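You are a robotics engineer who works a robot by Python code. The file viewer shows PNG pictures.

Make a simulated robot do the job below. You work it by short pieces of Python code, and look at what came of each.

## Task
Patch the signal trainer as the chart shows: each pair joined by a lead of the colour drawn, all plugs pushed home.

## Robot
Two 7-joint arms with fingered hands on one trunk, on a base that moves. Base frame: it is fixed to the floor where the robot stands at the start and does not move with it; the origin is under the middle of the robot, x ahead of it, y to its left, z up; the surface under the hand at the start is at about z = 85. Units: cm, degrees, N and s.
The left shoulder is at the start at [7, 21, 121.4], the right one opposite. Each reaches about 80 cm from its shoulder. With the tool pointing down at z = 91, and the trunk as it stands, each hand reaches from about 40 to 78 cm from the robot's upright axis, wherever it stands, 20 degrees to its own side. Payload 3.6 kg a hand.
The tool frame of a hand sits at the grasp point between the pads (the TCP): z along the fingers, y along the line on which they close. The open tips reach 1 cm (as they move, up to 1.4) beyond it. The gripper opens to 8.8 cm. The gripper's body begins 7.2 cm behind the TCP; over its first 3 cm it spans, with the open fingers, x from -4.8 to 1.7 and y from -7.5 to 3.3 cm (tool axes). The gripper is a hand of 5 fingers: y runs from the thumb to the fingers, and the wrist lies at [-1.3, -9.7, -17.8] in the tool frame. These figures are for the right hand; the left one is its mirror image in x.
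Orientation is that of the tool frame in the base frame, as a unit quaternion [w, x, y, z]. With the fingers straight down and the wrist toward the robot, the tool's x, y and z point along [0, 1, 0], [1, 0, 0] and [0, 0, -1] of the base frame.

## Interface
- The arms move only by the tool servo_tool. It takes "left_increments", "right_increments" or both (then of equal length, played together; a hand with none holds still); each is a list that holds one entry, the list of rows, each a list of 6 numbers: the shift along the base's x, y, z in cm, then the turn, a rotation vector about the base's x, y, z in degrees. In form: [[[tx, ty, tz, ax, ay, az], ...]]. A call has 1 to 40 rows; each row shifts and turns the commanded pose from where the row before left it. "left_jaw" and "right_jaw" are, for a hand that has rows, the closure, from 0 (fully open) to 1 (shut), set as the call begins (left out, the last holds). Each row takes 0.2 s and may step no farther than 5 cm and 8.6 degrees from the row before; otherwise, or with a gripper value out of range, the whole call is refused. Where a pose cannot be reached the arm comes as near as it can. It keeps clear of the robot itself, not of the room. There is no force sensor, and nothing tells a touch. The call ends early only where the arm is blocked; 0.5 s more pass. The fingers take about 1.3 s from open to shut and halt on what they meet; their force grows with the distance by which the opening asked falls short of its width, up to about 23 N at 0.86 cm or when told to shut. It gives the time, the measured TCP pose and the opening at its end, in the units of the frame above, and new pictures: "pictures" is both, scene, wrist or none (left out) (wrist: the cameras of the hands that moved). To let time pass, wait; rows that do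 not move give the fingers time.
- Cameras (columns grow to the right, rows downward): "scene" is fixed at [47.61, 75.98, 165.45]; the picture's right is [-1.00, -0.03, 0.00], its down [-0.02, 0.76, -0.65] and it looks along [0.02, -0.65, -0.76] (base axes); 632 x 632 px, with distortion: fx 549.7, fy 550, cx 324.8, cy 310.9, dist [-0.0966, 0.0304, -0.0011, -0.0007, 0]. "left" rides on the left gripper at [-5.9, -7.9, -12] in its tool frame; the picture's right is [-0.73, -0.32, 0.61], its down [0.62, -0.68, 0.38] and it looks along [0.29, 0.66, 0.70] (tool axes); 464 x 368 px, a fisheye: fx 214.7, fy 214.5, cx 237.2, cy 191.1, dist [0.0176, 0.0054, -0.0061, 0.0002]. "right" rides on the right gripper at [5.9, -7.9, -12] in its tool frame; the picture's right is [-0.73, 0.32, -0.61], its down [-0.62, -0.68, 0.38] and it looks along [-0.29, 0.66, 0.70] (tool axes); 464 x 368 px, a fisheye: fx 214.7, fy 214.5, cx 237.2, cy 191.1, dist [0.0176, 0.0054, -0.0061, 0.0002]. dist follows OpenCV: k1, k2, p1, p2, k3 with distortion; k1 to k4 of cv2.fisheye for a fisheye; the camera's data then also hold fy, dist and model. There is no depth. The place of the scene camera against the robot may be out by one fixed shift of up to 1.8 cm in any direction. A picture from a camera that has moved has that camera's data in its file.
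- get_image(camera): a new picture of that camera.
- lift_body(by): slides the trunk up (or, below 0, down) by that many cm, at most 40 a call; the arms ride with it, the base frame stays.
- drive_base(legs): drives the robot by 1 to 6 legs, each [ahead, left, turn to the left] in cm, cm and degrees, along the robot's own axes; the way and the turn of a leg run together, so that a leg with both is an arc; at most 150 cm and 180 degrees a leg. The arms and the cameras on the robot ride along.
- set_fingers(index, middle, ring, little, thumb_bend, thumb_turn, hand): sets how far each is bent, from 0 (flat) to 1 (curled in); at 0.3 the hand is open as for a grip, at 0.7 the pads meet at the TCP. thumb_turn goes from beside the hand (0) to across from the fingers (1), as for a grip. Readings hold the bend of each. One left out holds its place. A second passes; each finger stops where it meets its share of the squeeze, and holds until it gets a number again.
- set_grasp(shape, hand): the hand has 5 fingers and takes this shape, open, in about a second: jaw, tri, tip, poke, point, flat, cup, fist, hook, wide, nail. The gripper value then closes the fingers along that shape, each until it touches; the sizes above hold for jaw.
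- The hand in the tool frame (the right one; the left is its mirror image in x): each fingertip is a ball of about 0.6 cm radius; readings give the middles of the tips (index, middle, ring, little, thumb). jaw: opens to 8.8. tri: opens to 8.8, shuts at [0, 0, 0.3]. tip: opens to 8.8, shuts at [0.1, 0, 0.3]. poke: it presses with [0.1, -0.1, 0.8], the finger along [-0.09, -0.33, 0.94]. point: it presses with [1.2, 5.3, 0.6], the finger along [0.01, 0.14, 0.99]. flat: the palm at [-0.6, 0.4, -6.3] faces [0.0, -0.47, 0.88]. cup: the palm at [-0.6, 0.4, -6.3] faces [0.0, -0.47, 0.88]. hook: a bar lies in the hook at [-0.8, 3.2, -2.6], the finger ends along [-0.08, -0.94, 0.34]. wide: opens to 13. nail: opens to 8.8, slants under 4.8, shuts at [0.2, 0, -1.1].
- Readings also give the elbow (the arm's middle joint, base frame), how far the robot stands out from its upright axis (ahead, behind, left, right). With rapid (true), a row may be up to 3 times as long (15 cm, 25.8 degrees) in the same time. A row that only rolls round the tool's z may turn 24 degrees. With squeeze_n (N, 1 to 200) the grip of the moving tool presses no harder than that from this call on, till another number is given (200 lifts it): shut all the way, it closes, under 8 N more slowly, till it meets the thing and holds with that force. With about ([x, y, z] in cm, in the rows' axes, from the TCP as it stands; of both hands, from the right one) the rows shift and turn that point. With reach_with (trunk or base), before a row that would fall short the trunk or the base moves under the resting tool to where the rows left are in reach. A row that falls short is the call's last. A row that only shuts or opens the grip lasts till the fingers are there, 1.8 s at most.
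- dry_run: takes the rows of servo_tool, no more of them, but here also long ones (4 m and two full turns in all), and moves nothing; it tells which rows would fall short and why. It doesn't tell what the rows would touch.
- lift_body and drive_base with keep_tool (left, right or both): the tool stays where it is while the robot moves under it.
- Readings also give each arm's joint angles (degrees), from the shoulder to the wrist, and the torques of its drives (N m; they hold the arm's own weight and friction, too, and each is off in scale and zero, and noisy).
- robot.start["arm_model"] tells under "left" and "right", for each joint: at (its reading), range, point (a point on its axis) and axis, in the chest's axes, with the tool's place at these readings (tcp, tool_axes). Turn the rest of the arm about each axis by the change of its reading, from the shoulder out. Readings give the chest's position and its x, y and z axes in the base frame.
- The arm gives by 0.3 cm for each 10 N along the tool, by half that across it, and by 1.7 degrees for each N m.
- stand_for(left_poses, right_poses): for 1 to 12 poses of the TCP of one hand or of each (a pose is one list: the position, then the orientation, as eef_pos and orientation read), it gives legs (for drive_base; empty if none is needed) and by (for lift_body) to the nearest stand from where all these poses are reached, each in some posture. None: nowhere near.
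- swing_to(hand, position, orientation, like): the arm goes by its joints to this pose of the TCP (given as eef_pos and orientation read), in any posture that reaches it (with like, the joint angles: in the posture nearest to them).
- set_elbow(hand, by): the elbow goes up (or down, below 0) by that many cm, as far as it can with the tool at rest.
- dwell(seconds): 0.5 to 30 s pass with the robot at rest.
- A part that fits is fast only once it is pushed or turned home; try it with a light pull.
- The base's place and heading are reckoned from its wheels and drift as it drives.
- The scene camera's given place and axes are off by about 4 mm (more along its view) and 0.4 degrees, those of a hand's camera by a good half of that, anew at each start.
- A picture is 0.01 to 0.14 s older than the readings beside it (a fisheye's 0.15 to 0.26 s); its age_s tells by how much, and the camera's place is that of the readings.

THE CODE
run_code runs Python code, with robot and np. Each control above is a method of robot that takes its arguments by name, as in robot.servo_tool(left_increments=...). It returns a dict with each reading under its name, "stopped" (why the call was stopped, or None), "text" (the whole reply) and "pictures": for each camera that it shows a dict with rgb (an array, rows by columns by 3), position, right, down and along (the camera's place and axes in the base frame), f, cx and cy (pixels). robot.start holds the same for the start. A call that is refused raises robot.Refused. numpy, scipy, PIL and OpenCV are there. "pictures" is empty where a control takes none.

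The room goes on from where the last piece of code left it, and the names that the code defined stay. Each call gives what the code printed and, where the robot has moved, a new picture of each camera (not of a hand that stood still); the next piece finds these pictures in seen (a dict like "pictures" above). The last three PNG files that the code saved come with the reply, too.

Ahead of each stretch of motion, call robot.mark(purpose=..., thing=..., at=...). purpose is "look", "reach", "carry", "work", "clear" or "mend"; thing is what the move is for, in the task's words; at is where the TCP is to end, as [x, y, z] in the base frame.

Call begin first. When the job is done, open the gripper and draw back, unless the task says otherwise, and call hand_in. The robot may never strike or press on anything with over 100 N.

Request:
begin()

```text
The code runs in /workdir/runs/start0.
time_s: 0.0
left_eef_pos: [48.12, 30.43, 114.39]
left_orientation: [-0.001, 0.707, 0.707, -0.001]
left_opening: 8.79
left_shape: jaw
left_bend: [0.3, 0.3, 0.3, 0.3, 0.3, 0.97]
left_fingertips: [[-0.52, 4.94, 0.23], [0.87, 4.97, 0.28], [2.33, 5.01, -0.07], [3.58, 4.8, -1.55], [-0.02, -5.05, 0.01]]
left_joint angles: [-16.9, 116.9, 25.4, 120.9, 87.8, -55.3, 49.5]
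left_joint torques: [5.18, 9.07, 4.9, -3.56, -0.39, 0.39, 0.05]
left_elbow: [14.06, 47.75, 135.31]
right_eef_pos: [54.66, -9.65, 112.84]
right_orientation: [0.0, 0.708, 0.706, -0.001]
right_opening: 8.78
right_shape: jaw
right_bend: [0.3, 0.3, 0.3, 0.3, 0.3, 0.97]
right_fingertips: [[0.46, 4.89, 0.14], [-0.91, 5.11, 0.3], [-2.29, 5.01, -0.06], [-3.52, 4.8, -1.59], [0.03, -5.08, 0.2]]
right_joint angles: [105.7, 37.2, -92.2, 107.4, 69.0, -81.0, 72.3]
right_joint torques: [9.68, -0.9, 5.14, -0.68, -0.62, 0.1, -0.03]
right_elbow: [32.09, -37.18, 128.32]
trunk travel left (down, up): [-75.0, 19.0]
robot x, y, heading: [-0.3, 0.03, 0.1]
stands out: [61.1, 26.7, 55.7, 43.3]
chest position: [0.3, 0.03, 121.43]
chest axes: [[1.0, 0.0, -0.0026], [0.0, 1.0, -0.0007], [0.0026, 0.0007, 1.0]]
at 0 s; pictures: scene, right, left
```

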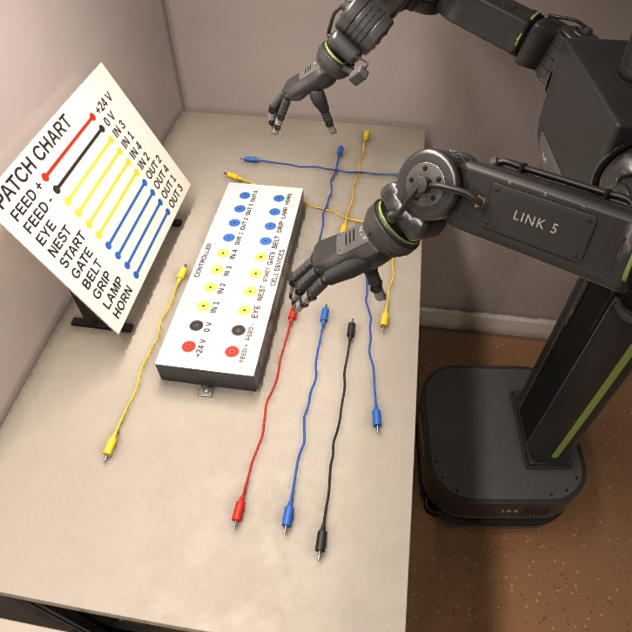

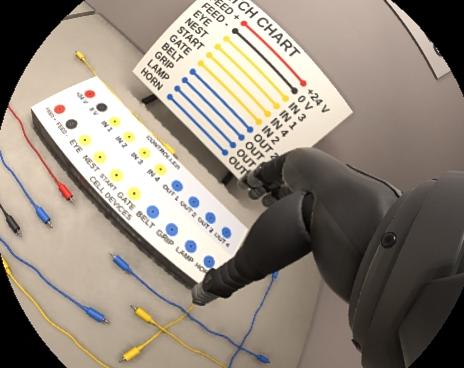

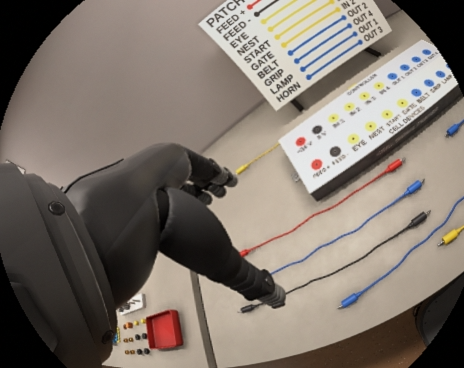

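```python
import cv2, numpy as np
from PIL import Image
S=robot.start
print(S.keys())
for k,v in S['pictures'].items():
    print(k,{a:(b if a!='rgb' else b.shape) for a,b in v.items()})
print(S['arm_model'])
def up(img,box,s,name):
    x0,y0,x1,y1=box
    Image.fromarray(img[y0:y1,x0:x1]).resize(((x1-x0)*s,(y1-y0)*s),Image.BICUBIC).save(name)
P0=S['pictures']
up(P0['scene']['rgb'],(0,50,320,400),3,'a.png')
up(P0['right']['rgb'],(0,0,464,368),3,'b.png')
up(P0['left']['rgb'],(0,0,464,368),3,'c.png')
```

```text
dict_keys(['stopped', 'text', 'time_s', 'left_eef_pos', 'left_orientation', 'left_opening', 'left_shape', 'left_bend', 'left_fingertips', 'left_joint angles', 'left_joint torques', 'left_elbow', 'right_eef_pos', 'right_orientation', 'right_opening', 'right_shape', 'right_bend', 'right_fingertips', 'right_joint angles', 'right_joint torques', 'right_elbow', 'trunk travel left (down, up)', 'robot x, y, heading', 'stands out', 'chest position', 'chest axes', 'pictures', 'arm_model'])
scene {'position': array([ 47.61,  75.98, 165.45]), 'right': array([-0.9996, -0.0286,  0.    ]), 'down': array([-0.0218,  0.7605, -0.649 ]), 'along': array([ 0.0186, -0.6487, -0.7608]), 'f': 549.7, 'cx': 324.8, 'cy': 310.9, 'fy': 550.0, 'dist': array([-0.0966,  0.0304, -0.0011, -0.0007,  0.    ]), 'model': 'radial', 'age_s': 0.053, 'rgb': (632, 632, 3)}
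right {'position': array([ 46.75,  -3.64, 124.83]), 'right': array([ 0.3226, -0.7262,  0.6071]), 'down': array([-0.6833, -0.6225, -0.3815]), 'along': array([ 0.655 , -0.2918, -0.697 ]), 'f': 214.7, 'cx': 237.2, 'cy': 191.1, 'fy': 214.5, 'dist': array([ 0.0176,  0.0054, -0.0061,  0.0002]), 'model': 'fisheye', 'age_s': 0.204, 'rgb': (368, 464, 3)}
left {'position': array([ 40.18,  24.64, 126.54]), 'right': array([-0.323 , -0.7268, -0.6062]), 'down': array([-0.6815,  0.6231, -0.3839]), 'along': array([ 0.6568,  0.2891, -0.6965]), 'f': 214.7, 'cx': 237.2, 'cy': 191.1, 'fy': 214.5, 'dist': array([ 0.0176,  0.0054, -0.0061,  0.0002]), 'model': 'fisheye', 'age_s': 0.251, 'rgb': (368, 464, 3)}
{'left': {'at': [-16.86, 116.87, 25.39, 120.87, 87.8, -55.26, 49.48], 'range': [[-66.0, 170.0], [-23.0, 147.0], [-147.0, 147.0], [2.0, 144.0], [-164.0, 164.0], [-81.0, 81.0], [-172.0, 172.0]], 'point': [[6.69, 14.15, 0.04], [6.69, 20.95, 0.05], [7.88, 29.15, 4.04], [13.51, 47.74, 13.65], [22.47, 43.86, 13.67], [37.73, 31.51, 11.08], [41.06, 31.51, 6.7]], 'axis': [[0.0, -1.0, -0.0007], [0.9577, 0.0002, -0.2876], [-0.13, -0.8918, -0.4334], [0.1788, 0.4089, -0.8949], [-0.7704, 0.6239, 0.1311], [-0.6046, -0.6498, -0.4606], [-0.6052, -0.0012, 0.7961]], 'slides': [False, False, False, False, False, False, False], 'tcp': [47.49, 30.27, -6.67], 'tool_axes': [[-0.0008, 1.0, 0.0009], [1.0, 0.0008, 0.0042], [0.0042, 0.0009, -1.0]]}, 'right': {'at': [105.75, 37.23, -92.24, 107.43, 69.02, -80.96, 72.28], 'range': [[-66.0, 170.0], [-23.0, 147.0], [-147.0, 147.0], [2.0, 144.0], [-164.0, 164.0], [-81.0, 81.0], [-172.0, 172.0]], 'point': [[6.69, -14.32, 0.02], [6.69, -21.11, 0.02], [13.73, -26.68, 2.02], [31.9, -37.36, 7.07], [37.67, -29.59, 8.32], [44.32, -10.97, 9.46], [47.65, -10.97, 5.08]], 'axis': [[0.0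, -1.0, -0.0007], [0.2739, 0.0007, -0.9618], [0.7658, -0.6051, 0.2176], [-0.2509, 0.0305, 0.9675], [0.3356, 0.9403, 0.0574], [0.758, -0.3057, 0.5762], [0.6051, -0.0002, -0.7962]], 'slides': [False, False, False, False, False, False, False], 'tcp': [54.08, -9.7, -8.29], 'tool_axes': [[0.0012, 1.0, 0.0007], [1.0, -0.0012, 0.0041], [0.0041, 0.0007, -1.0]]}}
at 0 s; pictures: a.png, b.png, c.png
```

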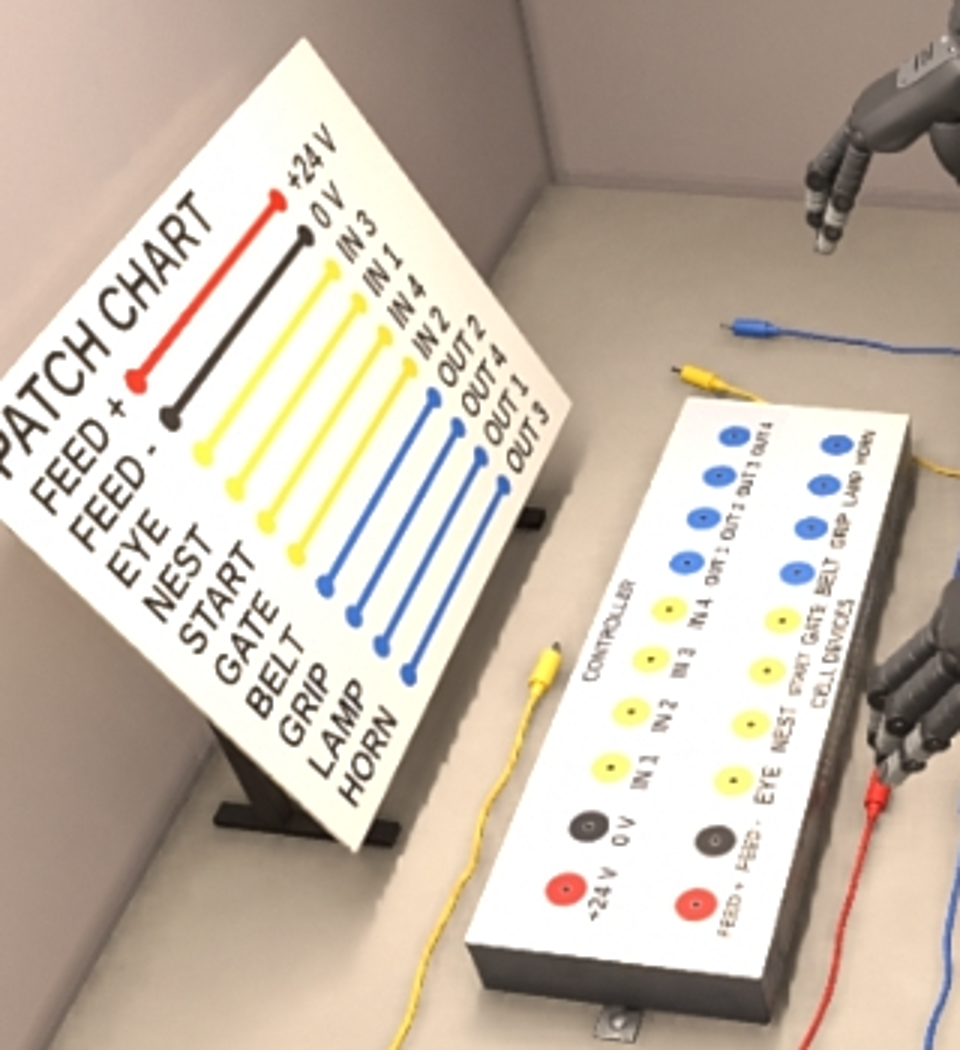

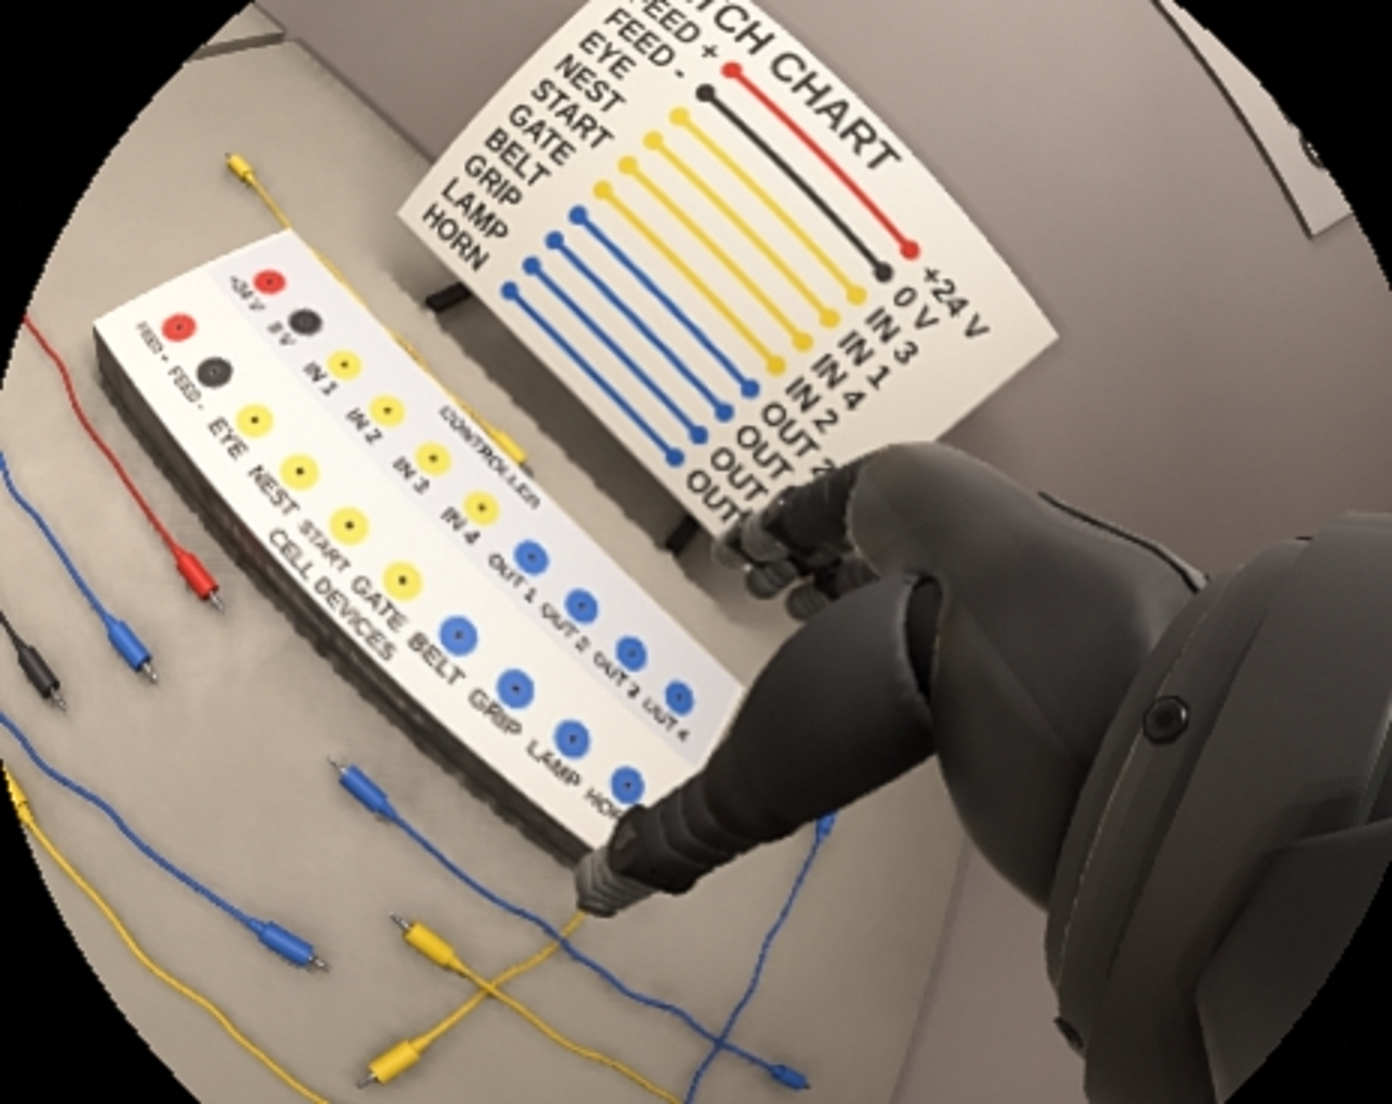

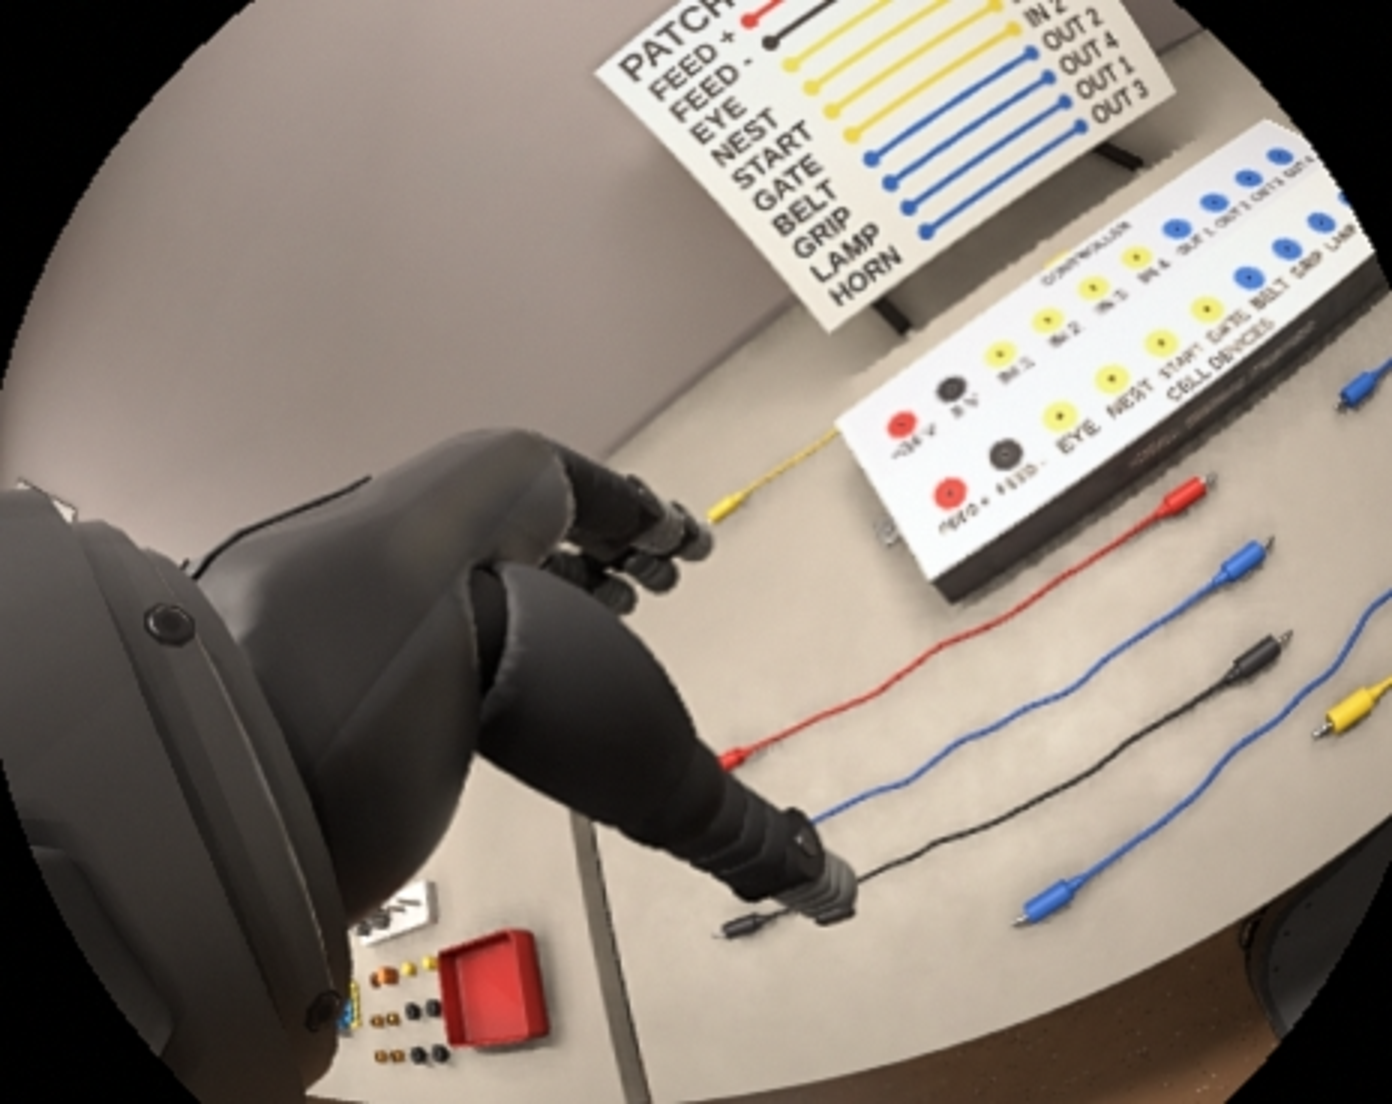

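```python
from scipy.spatial.transform import Rotation as Rot
from scipy.optimize import least_squares
def camR(c): return np.array([c['right'],c['down'],c['along']])
def proj(c,P):
    P=np.atleast_2d(np.array(P,float))
    q=(P-c['position'])@camR(c).T
    d=c['dist']
    if c['model']=='fisheye':
        r=np.hypot(q[:,0],q[:,1]); th=np.arctan2(r,q[:,2])
        td=th*(1+d[0]*th**2+d[1]*th**4+d[2]*th**6+d[3]*th**8)
        s=td/np.maximum(r,1e-9)
        return np.c_[c['cx']+c['f']*q[:,0]*s,c['cy']+c['fy']*q[:,1]*s]
    x=q[:,0]/q[:,2];y=q[:,1]/q[:,2];r2=x*x+y*y
    k=1+d[0]*r2+d[1]*r2**2+d[4]*r2**3
    xd=x*k+2*d[2]*x*y+d[3]*(r2+2*x*x); yd=y*k+d[2]*(r2+2*y*y)+2*d[3]*x*y
    return np.c_[c['cx']+c['f']*xd,c['cy']+c['fy']*yd]
def ray(c,uv):
    uv=np.atleast_2d(np.array(uv,float)); d=c['dist']
    xd=(uv[:,0]-c['cx'])/c['f']; yd=(uv[:,1]-c['cy'])/c['fy']
    if c['model']=='fisheye':
        td=np.hypot(xd,yd); th=td.copy()
        for i in range(30): th=td/(1+d[0]*th**2+d[1]*th**4+d[2]*th**6+d[3]*th**8)
        s=np.sin(th)/np.maximum(td,1e-9)
        v=np.c_[xd*s,yd*s,np.cos(th)]
    else:
        x=xd.copy();y=yd.copy()
        for i in range(30):
            r2=x*x+y*y;k=1+d[0]*r2+d[1]*r2**2+d[4]*r2**3
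            x,y=(xd-2*d[2]*x*y-d[3]*(r2+2*x*x))/k,(yd-d[2]*(r2+2*y*y)-2*d[3]*x*y)/k
        v=np.c_[x,y,np.ones(len(x))]
    v=v@camR(c); return v/np.linalg.norm(v,axis=1)[:,None]
def onz(c,uv,z):
    v=ray(c,uv); t=(z-c['position'][2])/v[:,2]; return c['position']+v*t[:,None]
def tri(obs):
    A=np.zeros((3,3));b=np.zeros(3)
    for c,uv in obs:
        v=ray(c,uv)[0];M=np.eye(3)-np.outer(v,v);A+=M;b+=M@c['position']
    p=np.linalg.solve(A,b)
    return p,[np.round(proj(c,p)[0]-uv,1) for c,uv in obs]
def ortho(c,xr,yr,z,ppc=20):
    # picture: up=+x, left=+y
    xs=np.arange(xr[1],xr[0],-1/ppc); ys=np.arange(yr[1],yr[0],-1/ppc)
    Y,X=np.meshgrid(ys,xs)
    Pp=np.c_[X.ravel(),Y.ravel(),np.full(X.size,z)]
    uv=proj(c,Pp).astype(np.float32)
    return cv2.remap(c['rgb'],uv[:,0].reshape(X.shape),uv[:,1].reshape(X.shape),cv2.INTER_CUBIC)
def grid(im,xr,yr,ppc,step=5):
    im=im.copy()
    for x in np.arange(np.ceil(xr[0]/step)*step,xr[1],step):
        r=int(round((xr[1]-x)*ppc)); cv2.line(im,(0,r),(12,r),(0,160,0),1); cv2.putText(im,'%g'%x,(14,r+4),0,0.45,(0,120,0),1)
        for y in np.arange(np.ceil(yr[0]/step)*step,yr[1],step):
            cc=int(round((yr[1]-y)*ppc)); cv2.drawMarker(im,(cc,r),(0,160,0),cv2.MARKER_CROSS,5,1)
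    for y in np.arange(np.ceil(yr[0]/step)*step,yr[1],step):
        cc=int(round((yr[1]-y)*ppc)); cv2.putText(im,'%g'%y,(cc-8,14),0,0.45,(0,120,0),1)
    return im
np.set_printoptions(precision=2,suppress=True,linewidth=150)
sc_far=np.array([(566,889),(588,826),(610,767),(631,712),(650,659),(669,609),(686,562),(703,518),(719,476),(734,436)])
sc_near=np.array([(696,904),(715,840),(733,780),(751,724),(767,671),(782,620),(797,573),(811,528),(824,485),(837,444)])
r_far=np.array([(269,282),(305,322),(344,364),(387,410),(433,458),(481,508),(531,556),(582,606),(631,653),(679,697)])
r_near=np.array([(178,327),(214,371),(254,420),(299,471),(349,525),(402,580),(458,635),(515,688),(572,738),(627,784)])
l_far=np.array([(902,424),(951,389),(1000,354),(1047,320),(1093,288),(1136,257),(1177,229),(1214,202),(1248,178),(1279,156)])
l_near=np.array([(950,493),(1005,454),(1059,415),(1112,378),(1161,342),(1207,308),(1249,277),(1287,248),(1321,222)])
f=lambda a,o=(0,0):(a+0.5)/3-0.5+np.array(o)
for nm,s,r,l in (('far',sc_far,r_far,l_far),('near',sc_near,r_near,l_near)):
    for i in range(len(l)):
        print(nm,i,tri([(P0['scene'],f(s[i],(0,50))),(P0['right'],f(r[i])),(P0['left'],f(l[i]))]),tri([(P0['right'],f(r[i])),(P0['left'],f(l[i]))])[0])
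xr=(25,95);yr=(-50,62)
Image.fromarray(grid(ortho(P0['scene'],xr,yr,85.5,12),xr,yr,12)).save('a.png')
Image.fromarray(grid(ortho(P0['right'],xr,yr,85.5,12),xr,yr,12)).save('b.png')
Image.fromarray(grid(ortho(P0['left'],xr,yr,85.5,12),xr,yr,12)).save('c.png')
```

```text
far 0 (array([72.71, 20.64, 90.69]), [array([-1.3, -0.6]), array([-0.3, -0.5]), array([1. , 0.7])]) [72.96 20.66 90.57]
far 1 (array([72.2 , 16.13, 90.75]), [array([-1. , -0.3]), array([-0.3, -0.5]), array([1. , 0.4])]) [72.46 16.16 90.57]
far 2 (array([71.62, 11.66, 90.89]), [array([-0.9, -0.3]), array([-0.3, -0.4]), array([0.7, 0.3])]) [71.83 11.66 90.75]
far 3 (array([71.08,  7.18, 90.96]), [array([-0.9, -0.3]), array([-0.3, -0.4]), array([0.8, 0.3])]) [71.3   7.16 90.81]
far 4 (array([70.52,  2.71, 91.05]), [array([-0.5, -0. ]), array([-0.2, -0.3]), array([0.6, 0.1])]) [70.7   2.68 90.89]
far 5 (array([69.93, -1.73, 91.18]), [array([-0.4,  0.1]), array([-0. , -0.5]), array([0.6, 0.1])]) [70.08 -1.77 91.02]
far 6 (array([69.36, -6.1 , 91.33]), [array([-0.1,  0.2]), array([-0. , -0.1]), array([ 0.1, -0.2])]) [69.44 -6.12 91.22]
far 7 (array([ 68.82, -10.53,  91.41]), [array([-0. ,  0.2]), array([ 0. , -0.2]), array([ 0.2, -0.1])]) [ 68.89 -10.56  91.31]
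far 8 (array([ 68.23, -14.82,  91.57]), [array([0.1, 0.4]), array([ 0.2, -0.2]), array([ 0.1, -0.2])]) [ 68.27 -14.84  91.46]
far 9 (array([ 67.67, -19.09,  91.73]), [array([0.2, 0.6]), array([ 0.3, -0.1]), array([-0. , -0.4])]) [ 67.68 -19.1   91.62]
near 0 (array([65.22, 21.49, 90.71]), [array([-1.9, -0.5]), array([-0.8, -0.2]), array([1.1, 0.6])]) [65.54 21.55 90.49]
near 1 (array([64.71, 16.97, 90.81]), [array([-1.8, -0.4]), array([-0.9, -0.1]), array([1.1, 0.4])]) [65.04 17.01 90.58]
near 2 (array([64.18, 12.45, 90.89]), [array([-1.6, -0.4]), array([-0.8, -0.3]), array([1.1, 0.5])]) [64.47 12.46 90.68]
near 3 (array([63.6 ,  7.98, 90.99]), [array([-1.5, -0.4]), array([-0.9,  0.1]), array([0.8, 0.3])]) [63.86  7.95 90.82]
near 4 (array([63.08,  3.51, 91.07]), [array([-1.3, -0.4]), array([-0.8,  0.1]), array([0.7, 0.2])]) [63.31  3.46 90.91]
near 5 (array([62.52, -0.91, 91.24]), [array([-0.9, -0.2]), array([-0.7,  0.2]), array([0.5, 0.1])]) [62.7  -0.97 91.09]
near 6 (array([61.96, -5.3 , 91.34]), [array([-0.8, -0.2]), array([-0.7,  0.3]), array([ 0.3, -0.1])]) [62.13 -5.37 91.18]
near 7 (array([61.39, -9.63, 91.52]), [array([-0.6, -0.1]), array([-0.6,  0.4]), array([ 0.2, -0.2])]) [61.55 -9.72 91.35]
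near 8 (array([ 60.85, -13.93,  91.68]), [array([-0.5,  0.2]), array([-0.6,  0.5]), array([ 0. , -0.5])]) [ 61.01 -14.07  91.42]
at 0 s; pictures: a.png, b.png, c.png
```

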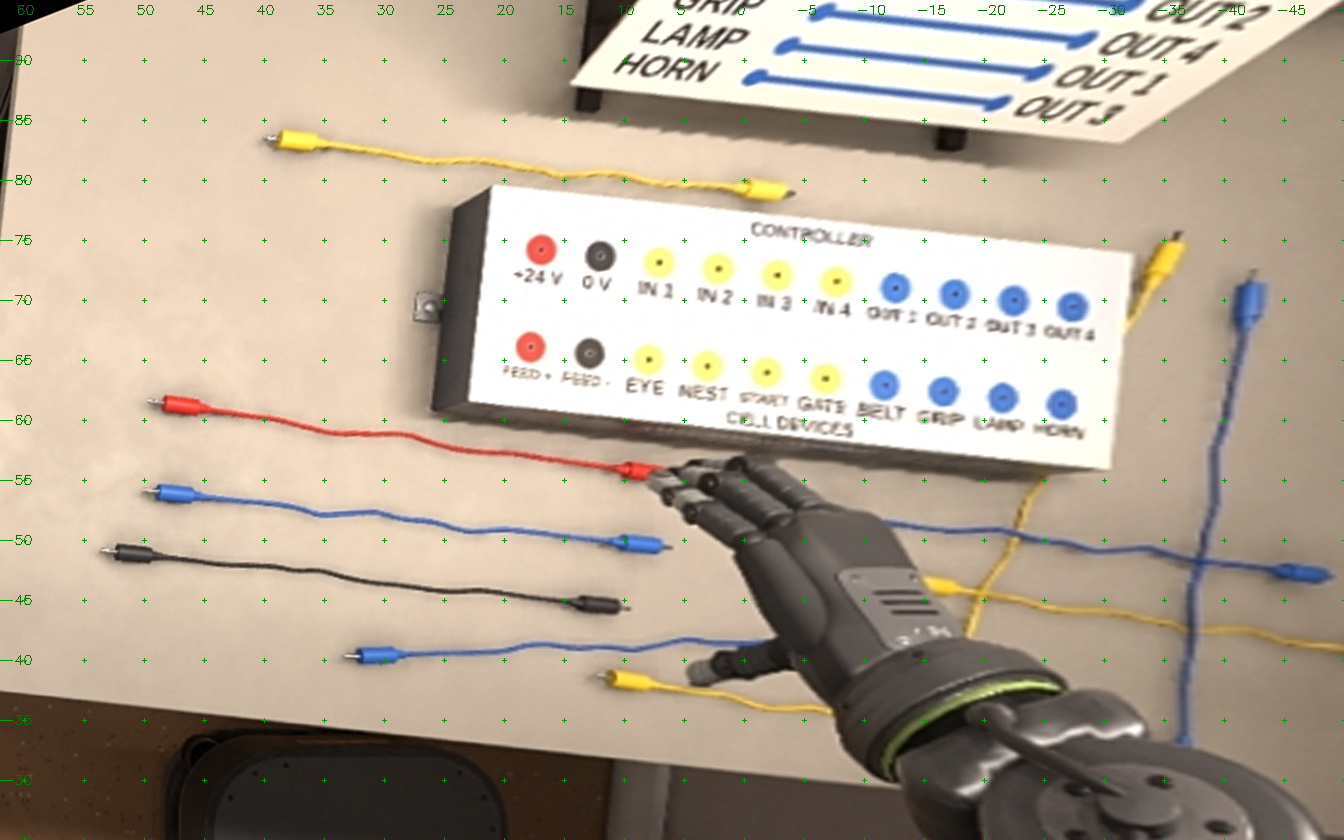

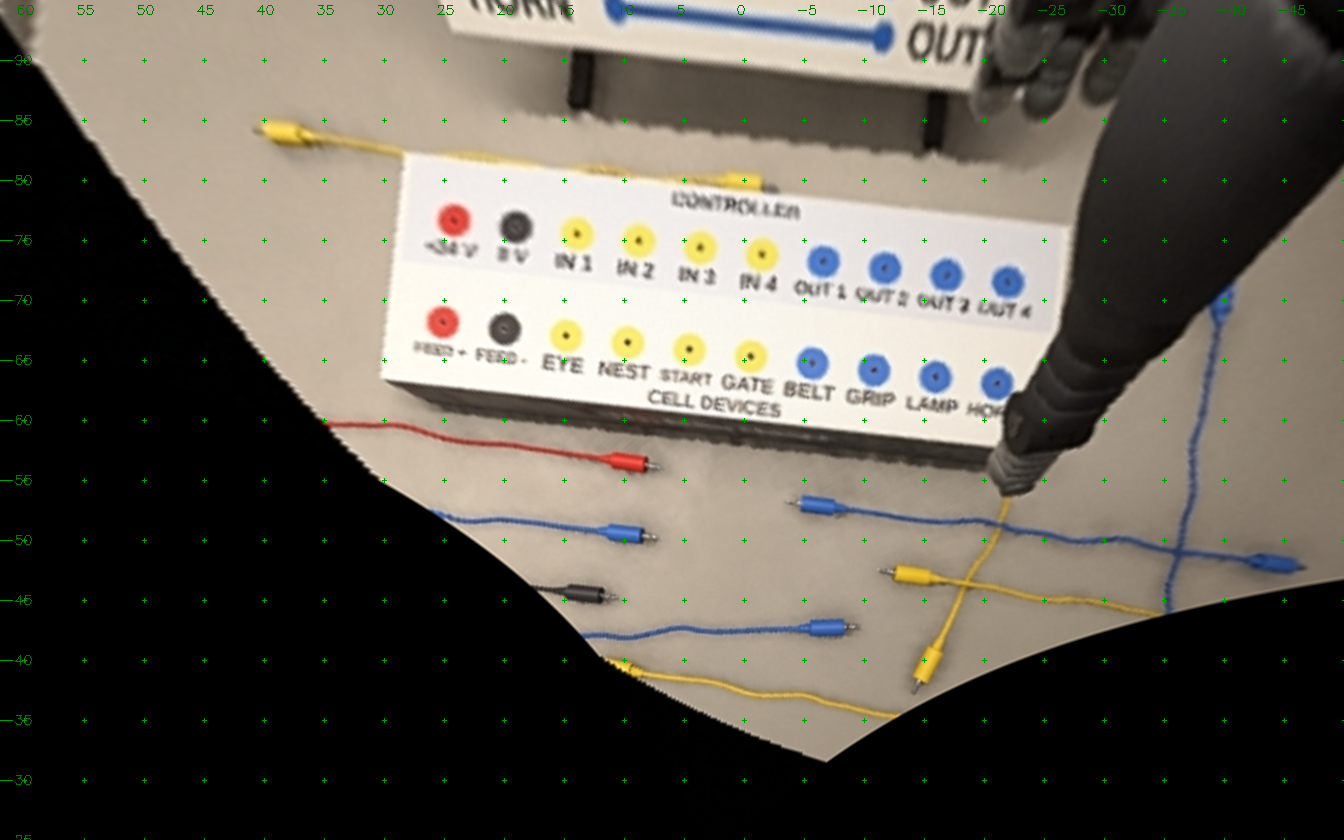

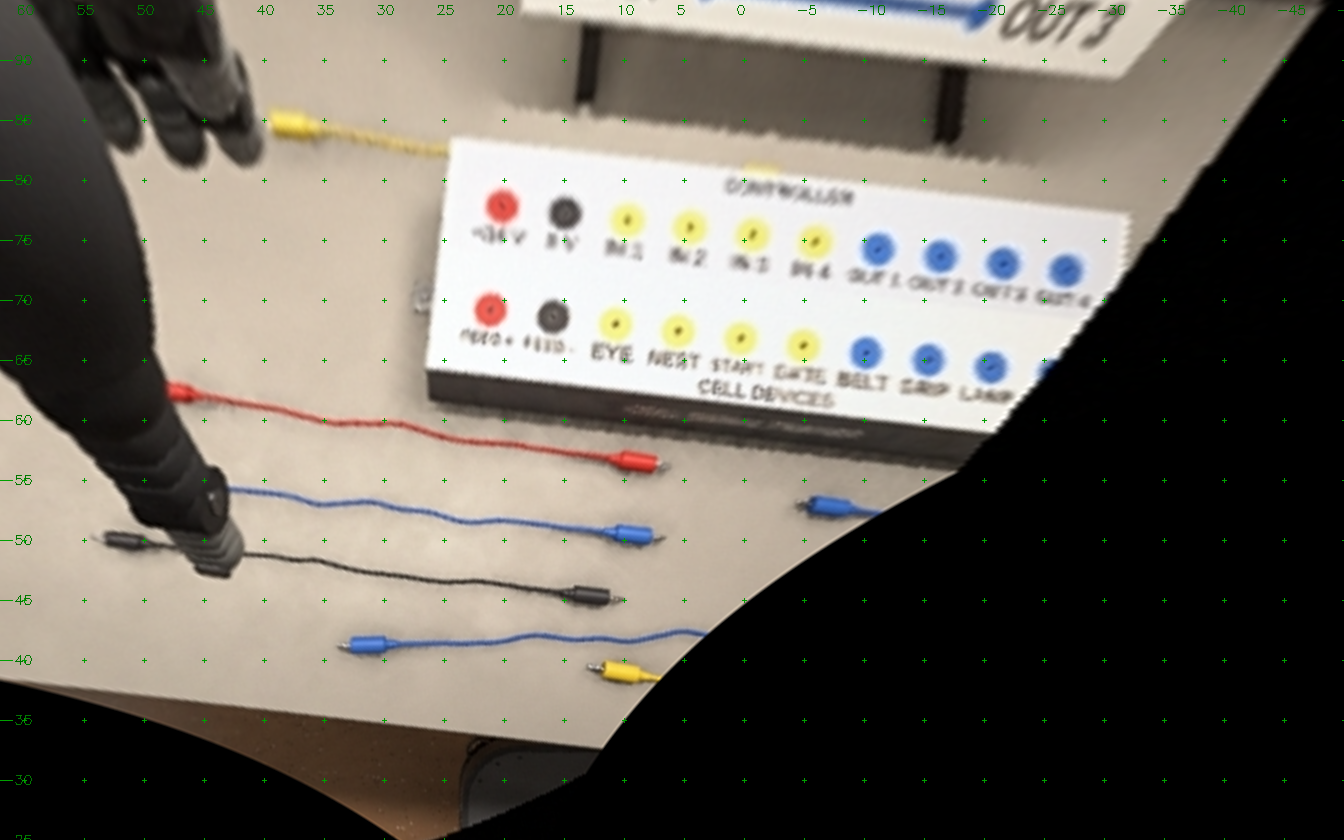

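```python
import time
AM=S['arm_model']
def rotm(ax,ang):
    ax=np.asarray(ax,float);ax=ax/np.linalg.norm(ax);K=np.array([[0,-ax[2],ax[1]],[ax[2],0,-ax[0]],[-ax[1],ax[0],0]])
    return np.eye(3)+np.sin(ang)*K+(1-np.cos(ang))*K@K
def q2R(q): return Rot.from_quat([q[1],q[2],q[3],q[0]]).as_matrix()
def R2q(R):
    x,y,z,w=Rot.from_matrix(R).as_quat(); return [w,x,y,z]
def fk(h,q,chest=None,full=False):
    m=AM[h]; R=np.eye(3);t=np.zeros(3);pts=[];axs=[]
    cp,cR=chest if chest is not None else CH
    for i in range(7):
        p=np.array(m['point'][i]);a=np.array(m['axis'][i])
        pts.append(cp+cR@(R@p+t));axs.append(cR@R@a)
        Ri=rotm(a,np.radians(q[i]-m['at'][i]))
        t=t+R@(p-Ri@p);R=R@Ri
    P=cp+cR@(R@np.array(m['tcp'])+t); RR=cR@R@np.array(m['tool_axes']).T
    return (P,RR,np.array(pts),np.array(axs)) if full else (P,RR)
CH=(np.array(S['chest position']),np.array(S['chest axes']).T)
for h in('left','right'): print(fk(h,S[h+'_joint angles']),S[h+'_eef_pos'])
def crop(img,box,s):
    x0,y0,x1,y1=box
    return np.array(Image.fromarray(img[y0:y1,x0:x1]).resize(((x1-x0)*s,(y1-y0)*s),Image.BICUBIC))
Image.fromarray(crop(P0['scene']['rgb'],(210,0,440,330),4)).save('a.png')
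Image.fromarray(crop(P0['right']['rgb'],(90,190,230,368),7)).save('b.png')
Image.fromarray(crop(P0['scene']['rgb'],(150,320,400,570),4)).save('c.png')
```

```text
(array([ 47.75,  30.28, 114.58]), array([[-0.,  1.,  0.],
       [ 1.,  0.,  0.],
       [ 0.,  0., -1.]])) [48.12, 30.43, 114.39]
(array([ 54.36,  -9.67, 112.99]), array([[ 0.,  1.,  0.],
       [ 1., -0.,  0.],
       [ 0.,  0., -1.]])) [54.66, -9.65, 112.84]
at 0 s; pictures: a.png, b.png, c.png
```

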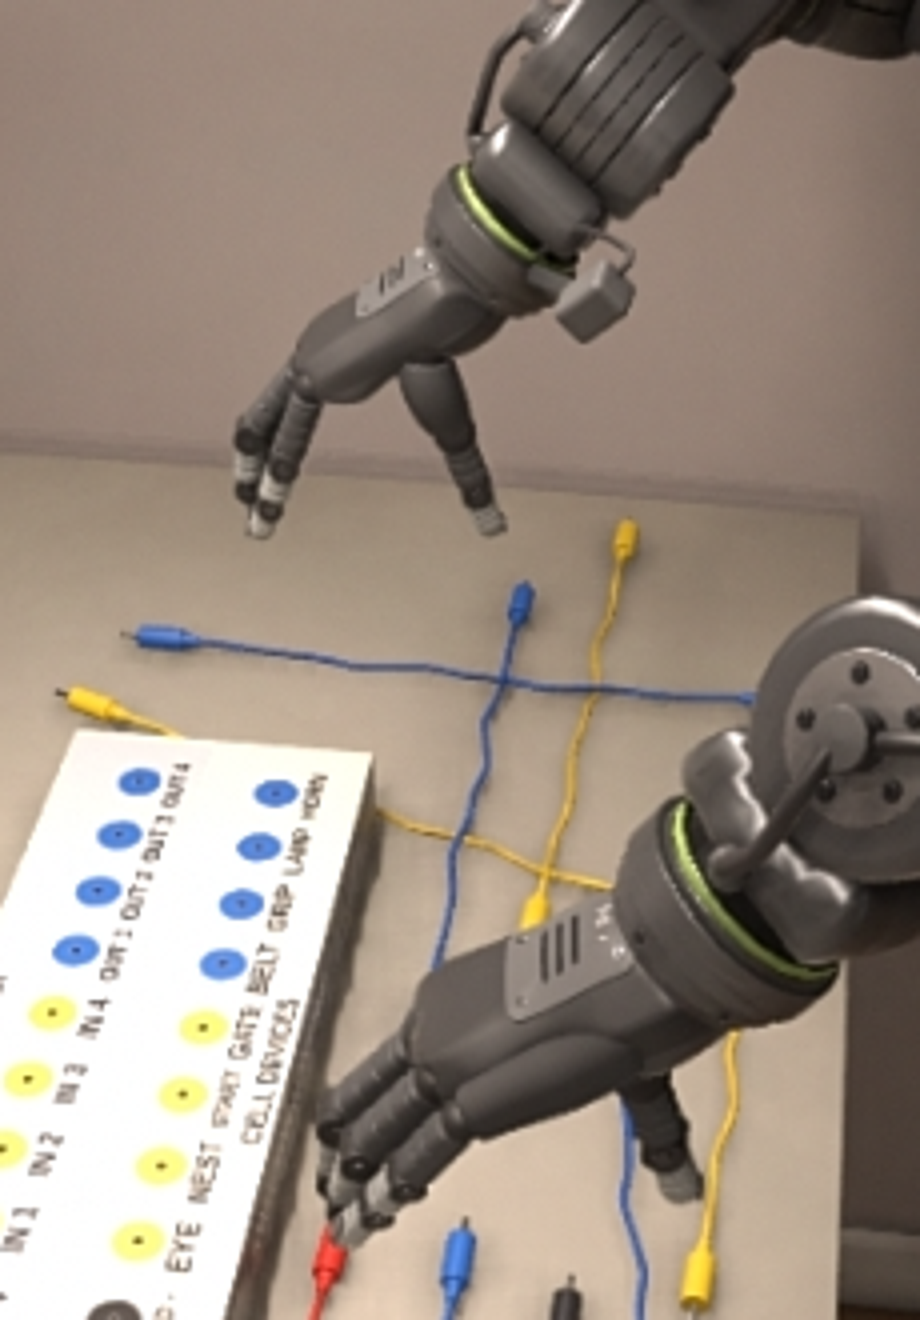

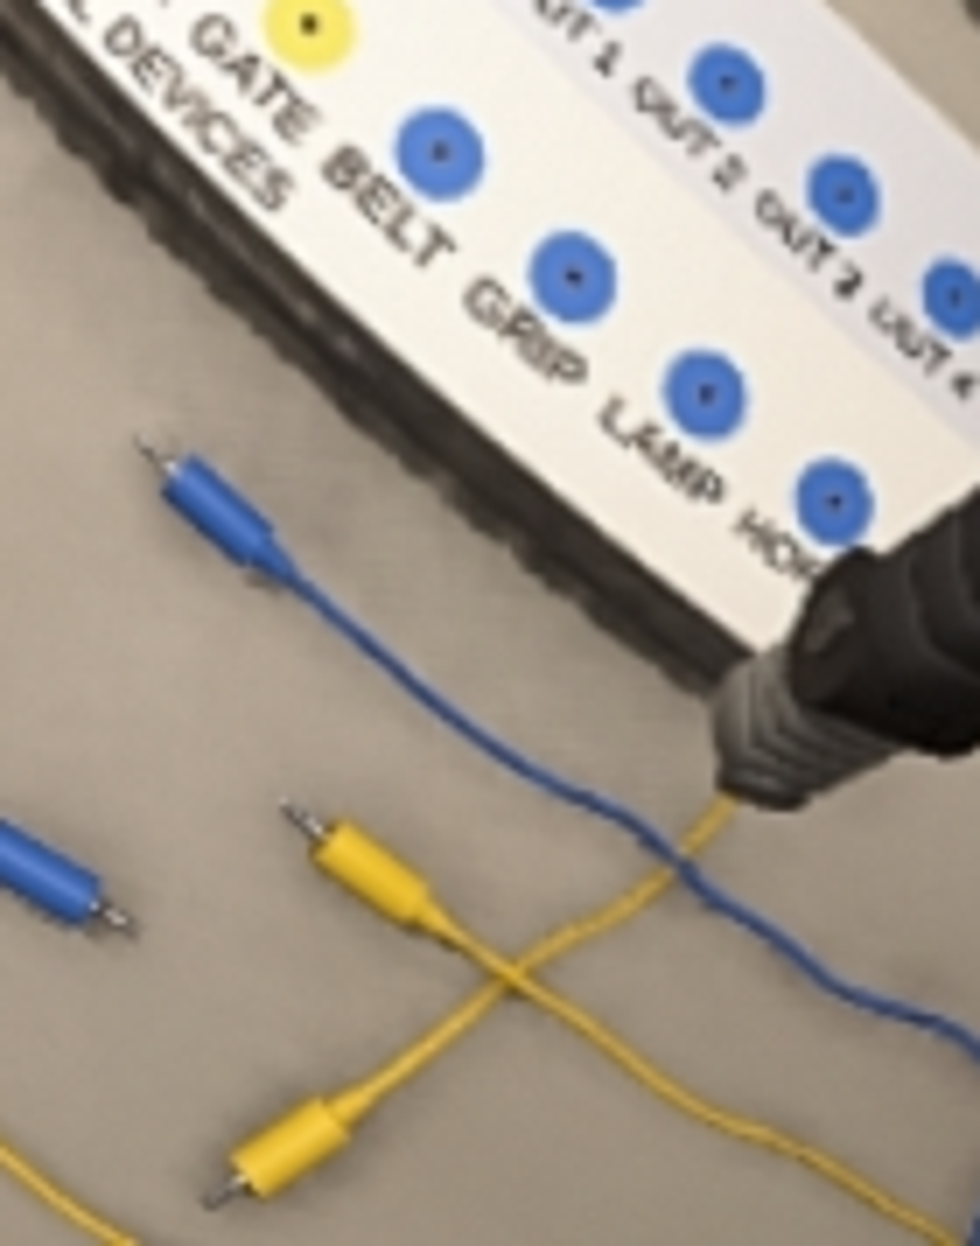

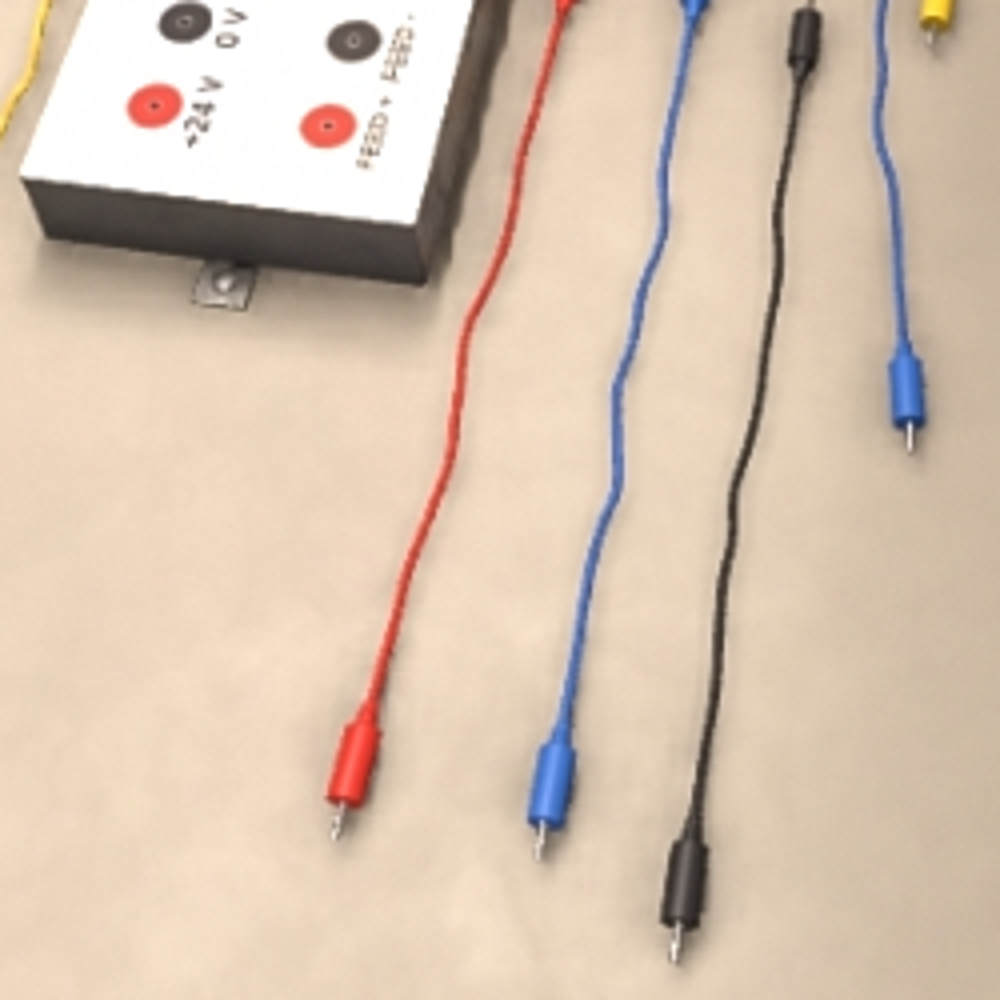

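```python
robot.mark(purpose="reach",thing="red lead's plug",at=[61.5,47,86])
r=robot.set_grasp(shape='tip',hand='left')
print(r['text'])
g=robot.get_image(camera='scene'); print(g.keys())
gl=robot.get_image(camera='left')
Image.fromarray(crop(g['pictures']['scene']['rgb'],(270,190,430,330),6)).save('a.png')
Image.fromarray(crop(gl['pictures']['left']['rgb'],(100,110,330,330),4)).save('b.png')
```

```text
time_s: 0.9
left_eef_pos: [48.15, 30.4, 114.41]
left_orientation: [-0.001, 0.706, 0.708, -0.001]
left_opening: 8.7
left_shape: tip
left_bend: [0.3, 0.9, 0.92, 0.93, 0.33, 0.97]
left_fingertips: [[-0.1, 4.94, 0.2], [0.83, -0.31, -3.47], [2.09, -0.76, -4.19], [2.94, -0.76, -4.65], [-0.02, -5.05, 0.01]]
left_joint angles: [-17.0, 117.0, 25.5, 120.8, 88.0, -55.2, 49.4]
left_joint torques: [5.0, 9.06, 4.92, -3.56, -0.34, 0.39, 0.04]
left_elbow: [14.06, 47.75, 135.31]
right_eef_pos: [54.68, -9.67, 112.89]
right_orientation: [0.001, 0.708, 0.706, -0.002]
right_opening: 8.78
right_shape: jaw
right_bend: [0.3, 0.3, 0.3, 0.3, 0.3, 0.97]
right_fingertips: [[0.46, 4.89, 0.14], [-0.91, 5.11, 0.3], [-2.29, 5.01, -0.06], [-3.52, 4.8, -1.59], [0.03, -5.08, 0.2]]
right_joint angles: [105.8, 37.2, -92.2, 107.3, 69.1, -81.0, 72.1]
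right_joint torques: [9.94, -0.73, 5.09, -0.5, -0.63, 0.12, -0.05]
right_elbow: [32.09, -37.18, 128.32]
trunk travel left (down, up): [-75.0, 19.0]
robot x, y, heading: [-0.3, 0.03, 0.1]
stands out: [61.1, 26.7, 55.7, 43.3]
chest position: [0.3, 0.03, 121.43]
chest axes: [[1.0, 0.0, -0.0025], [0.0, 1.0, -0.0007], [0.0025, 0.0007, 1.0]]
dict_keys(['stopped', 'text', 'taken', 'pictures'])
at 1 s; pictures: scene, a.png, b.png
```

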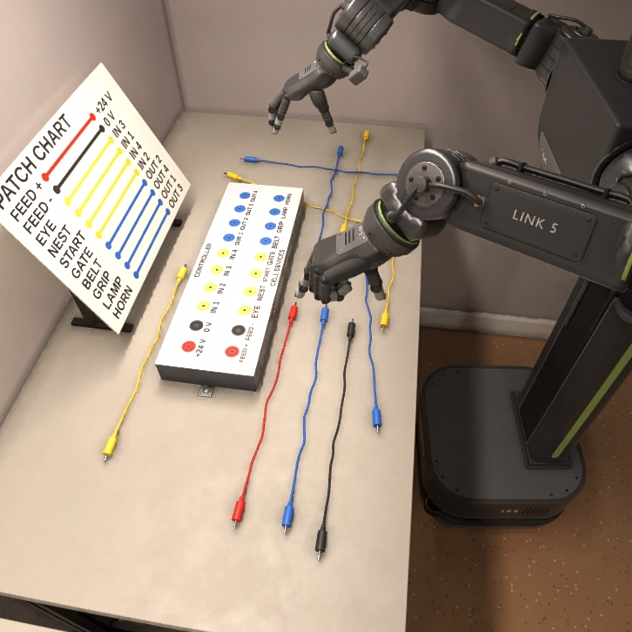

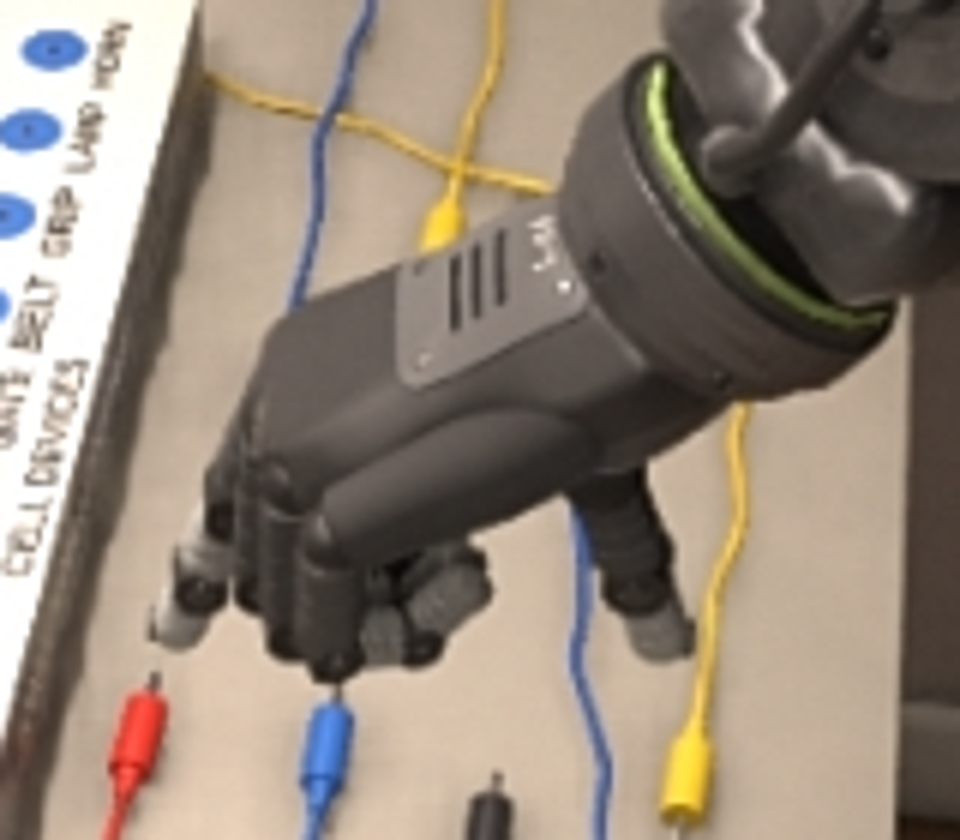

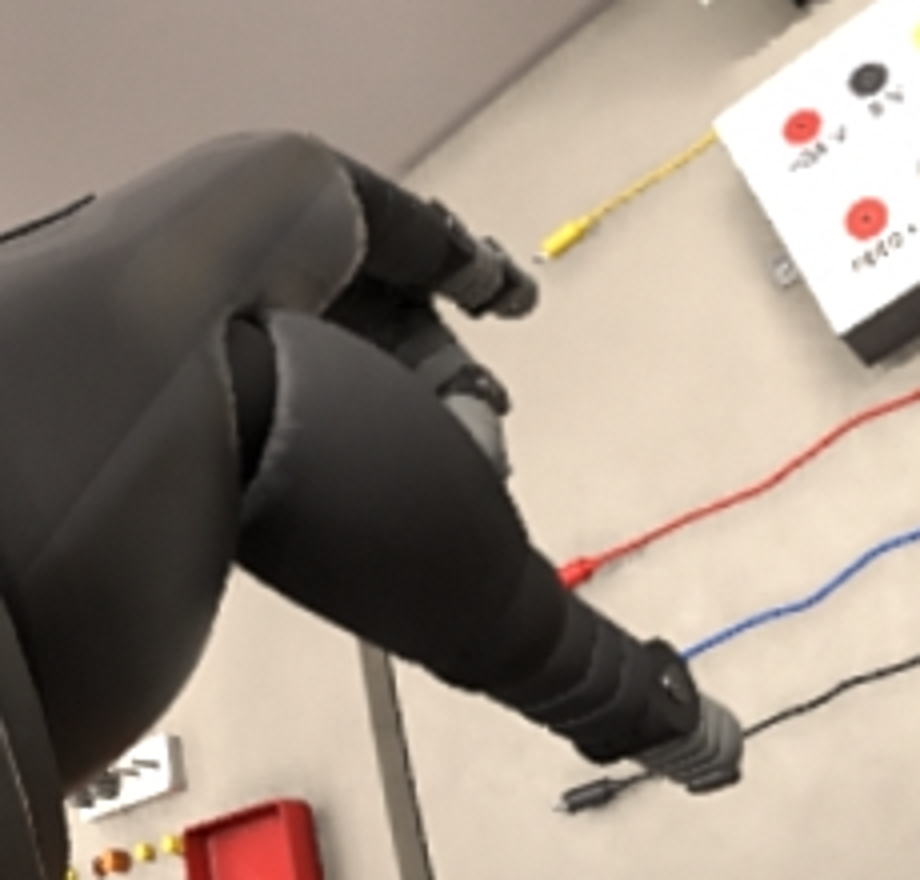

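```python
import pickle
LAST=r
def pose(h,rd=None):
    rd=rd or LAST
    return np.array(rd[h+'_eef_pos'],float),q2R(rd[h+'_orientation'])
def snap(cam,n=4):
    ims=[];c=None
    for i in range(n):
        c=robot.get_image(camera=cam)['pictures'][cam]; ims.append(c['rgb'].astype(np.float32))
    c=dict(c); c['f32']=np.mean(ims,0); c['rgb']=np.clip(c['f32']+.5,0,255).astype(np.uint8); c['name']=cam; c['sd']=np.std(ims,0).mean()
    return c
A={k:snap(k) for k in('scene','left','right')}
for k in A: print(k,A[k]['sd'],A[k]['position'],camR(A[k]).round(4).tolist())
for h in('left','right'):
    p,R=pose(h); print(R.T@(A[h]['position']-p)); print((camR(A[h])@R).round(4).tolist())
print(repr(LAST['left_eef_pos']),LAST['left_orientation'])
print(robot.get_image(camera='left')['text'])
```

```text
scene 0.6155978 [ 47.61  75.98 165.45] [[-0.9996, -0.0286, 0.0], [-0.0218, 0.7605, -0.649], [0.0186, -0.6487, -0.7608]]
left 3.2995977 [ 40.22  24.62 126.57] [[-0.3234, -0.7272, -0.6055], [-0.6818, 0.6228, -0.3837], [0.6562, 0.2887, -0.6973]]
right 3.2757032 [ 46.78  -3.66 124.88] [[0.3233, -0.7257, 0.6073], [-0.6837, -0.6229, -0.3804], [0.6544, -0.2922, -0.6975]]
[ -5.76  -7.98 -12.14]
[[-0.7263, -0.3237, 0.6064], [0.6247, -0.6789, 0.3856], [0.2868, 0.659, 0.6954]]
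[  5.94  -7.93 -12.  ]
[[-0.7274, 0.3245, -0.6047], [-0.6232, -0.6814, 0.384], [-0.2874, 0.6562, 0.6978]]
[48.15, 30.4, 114.41] [-0.001, 0.706, 0.708, -0.001]
taken
at 1 s; pictures: none, as the robot has not moved
```

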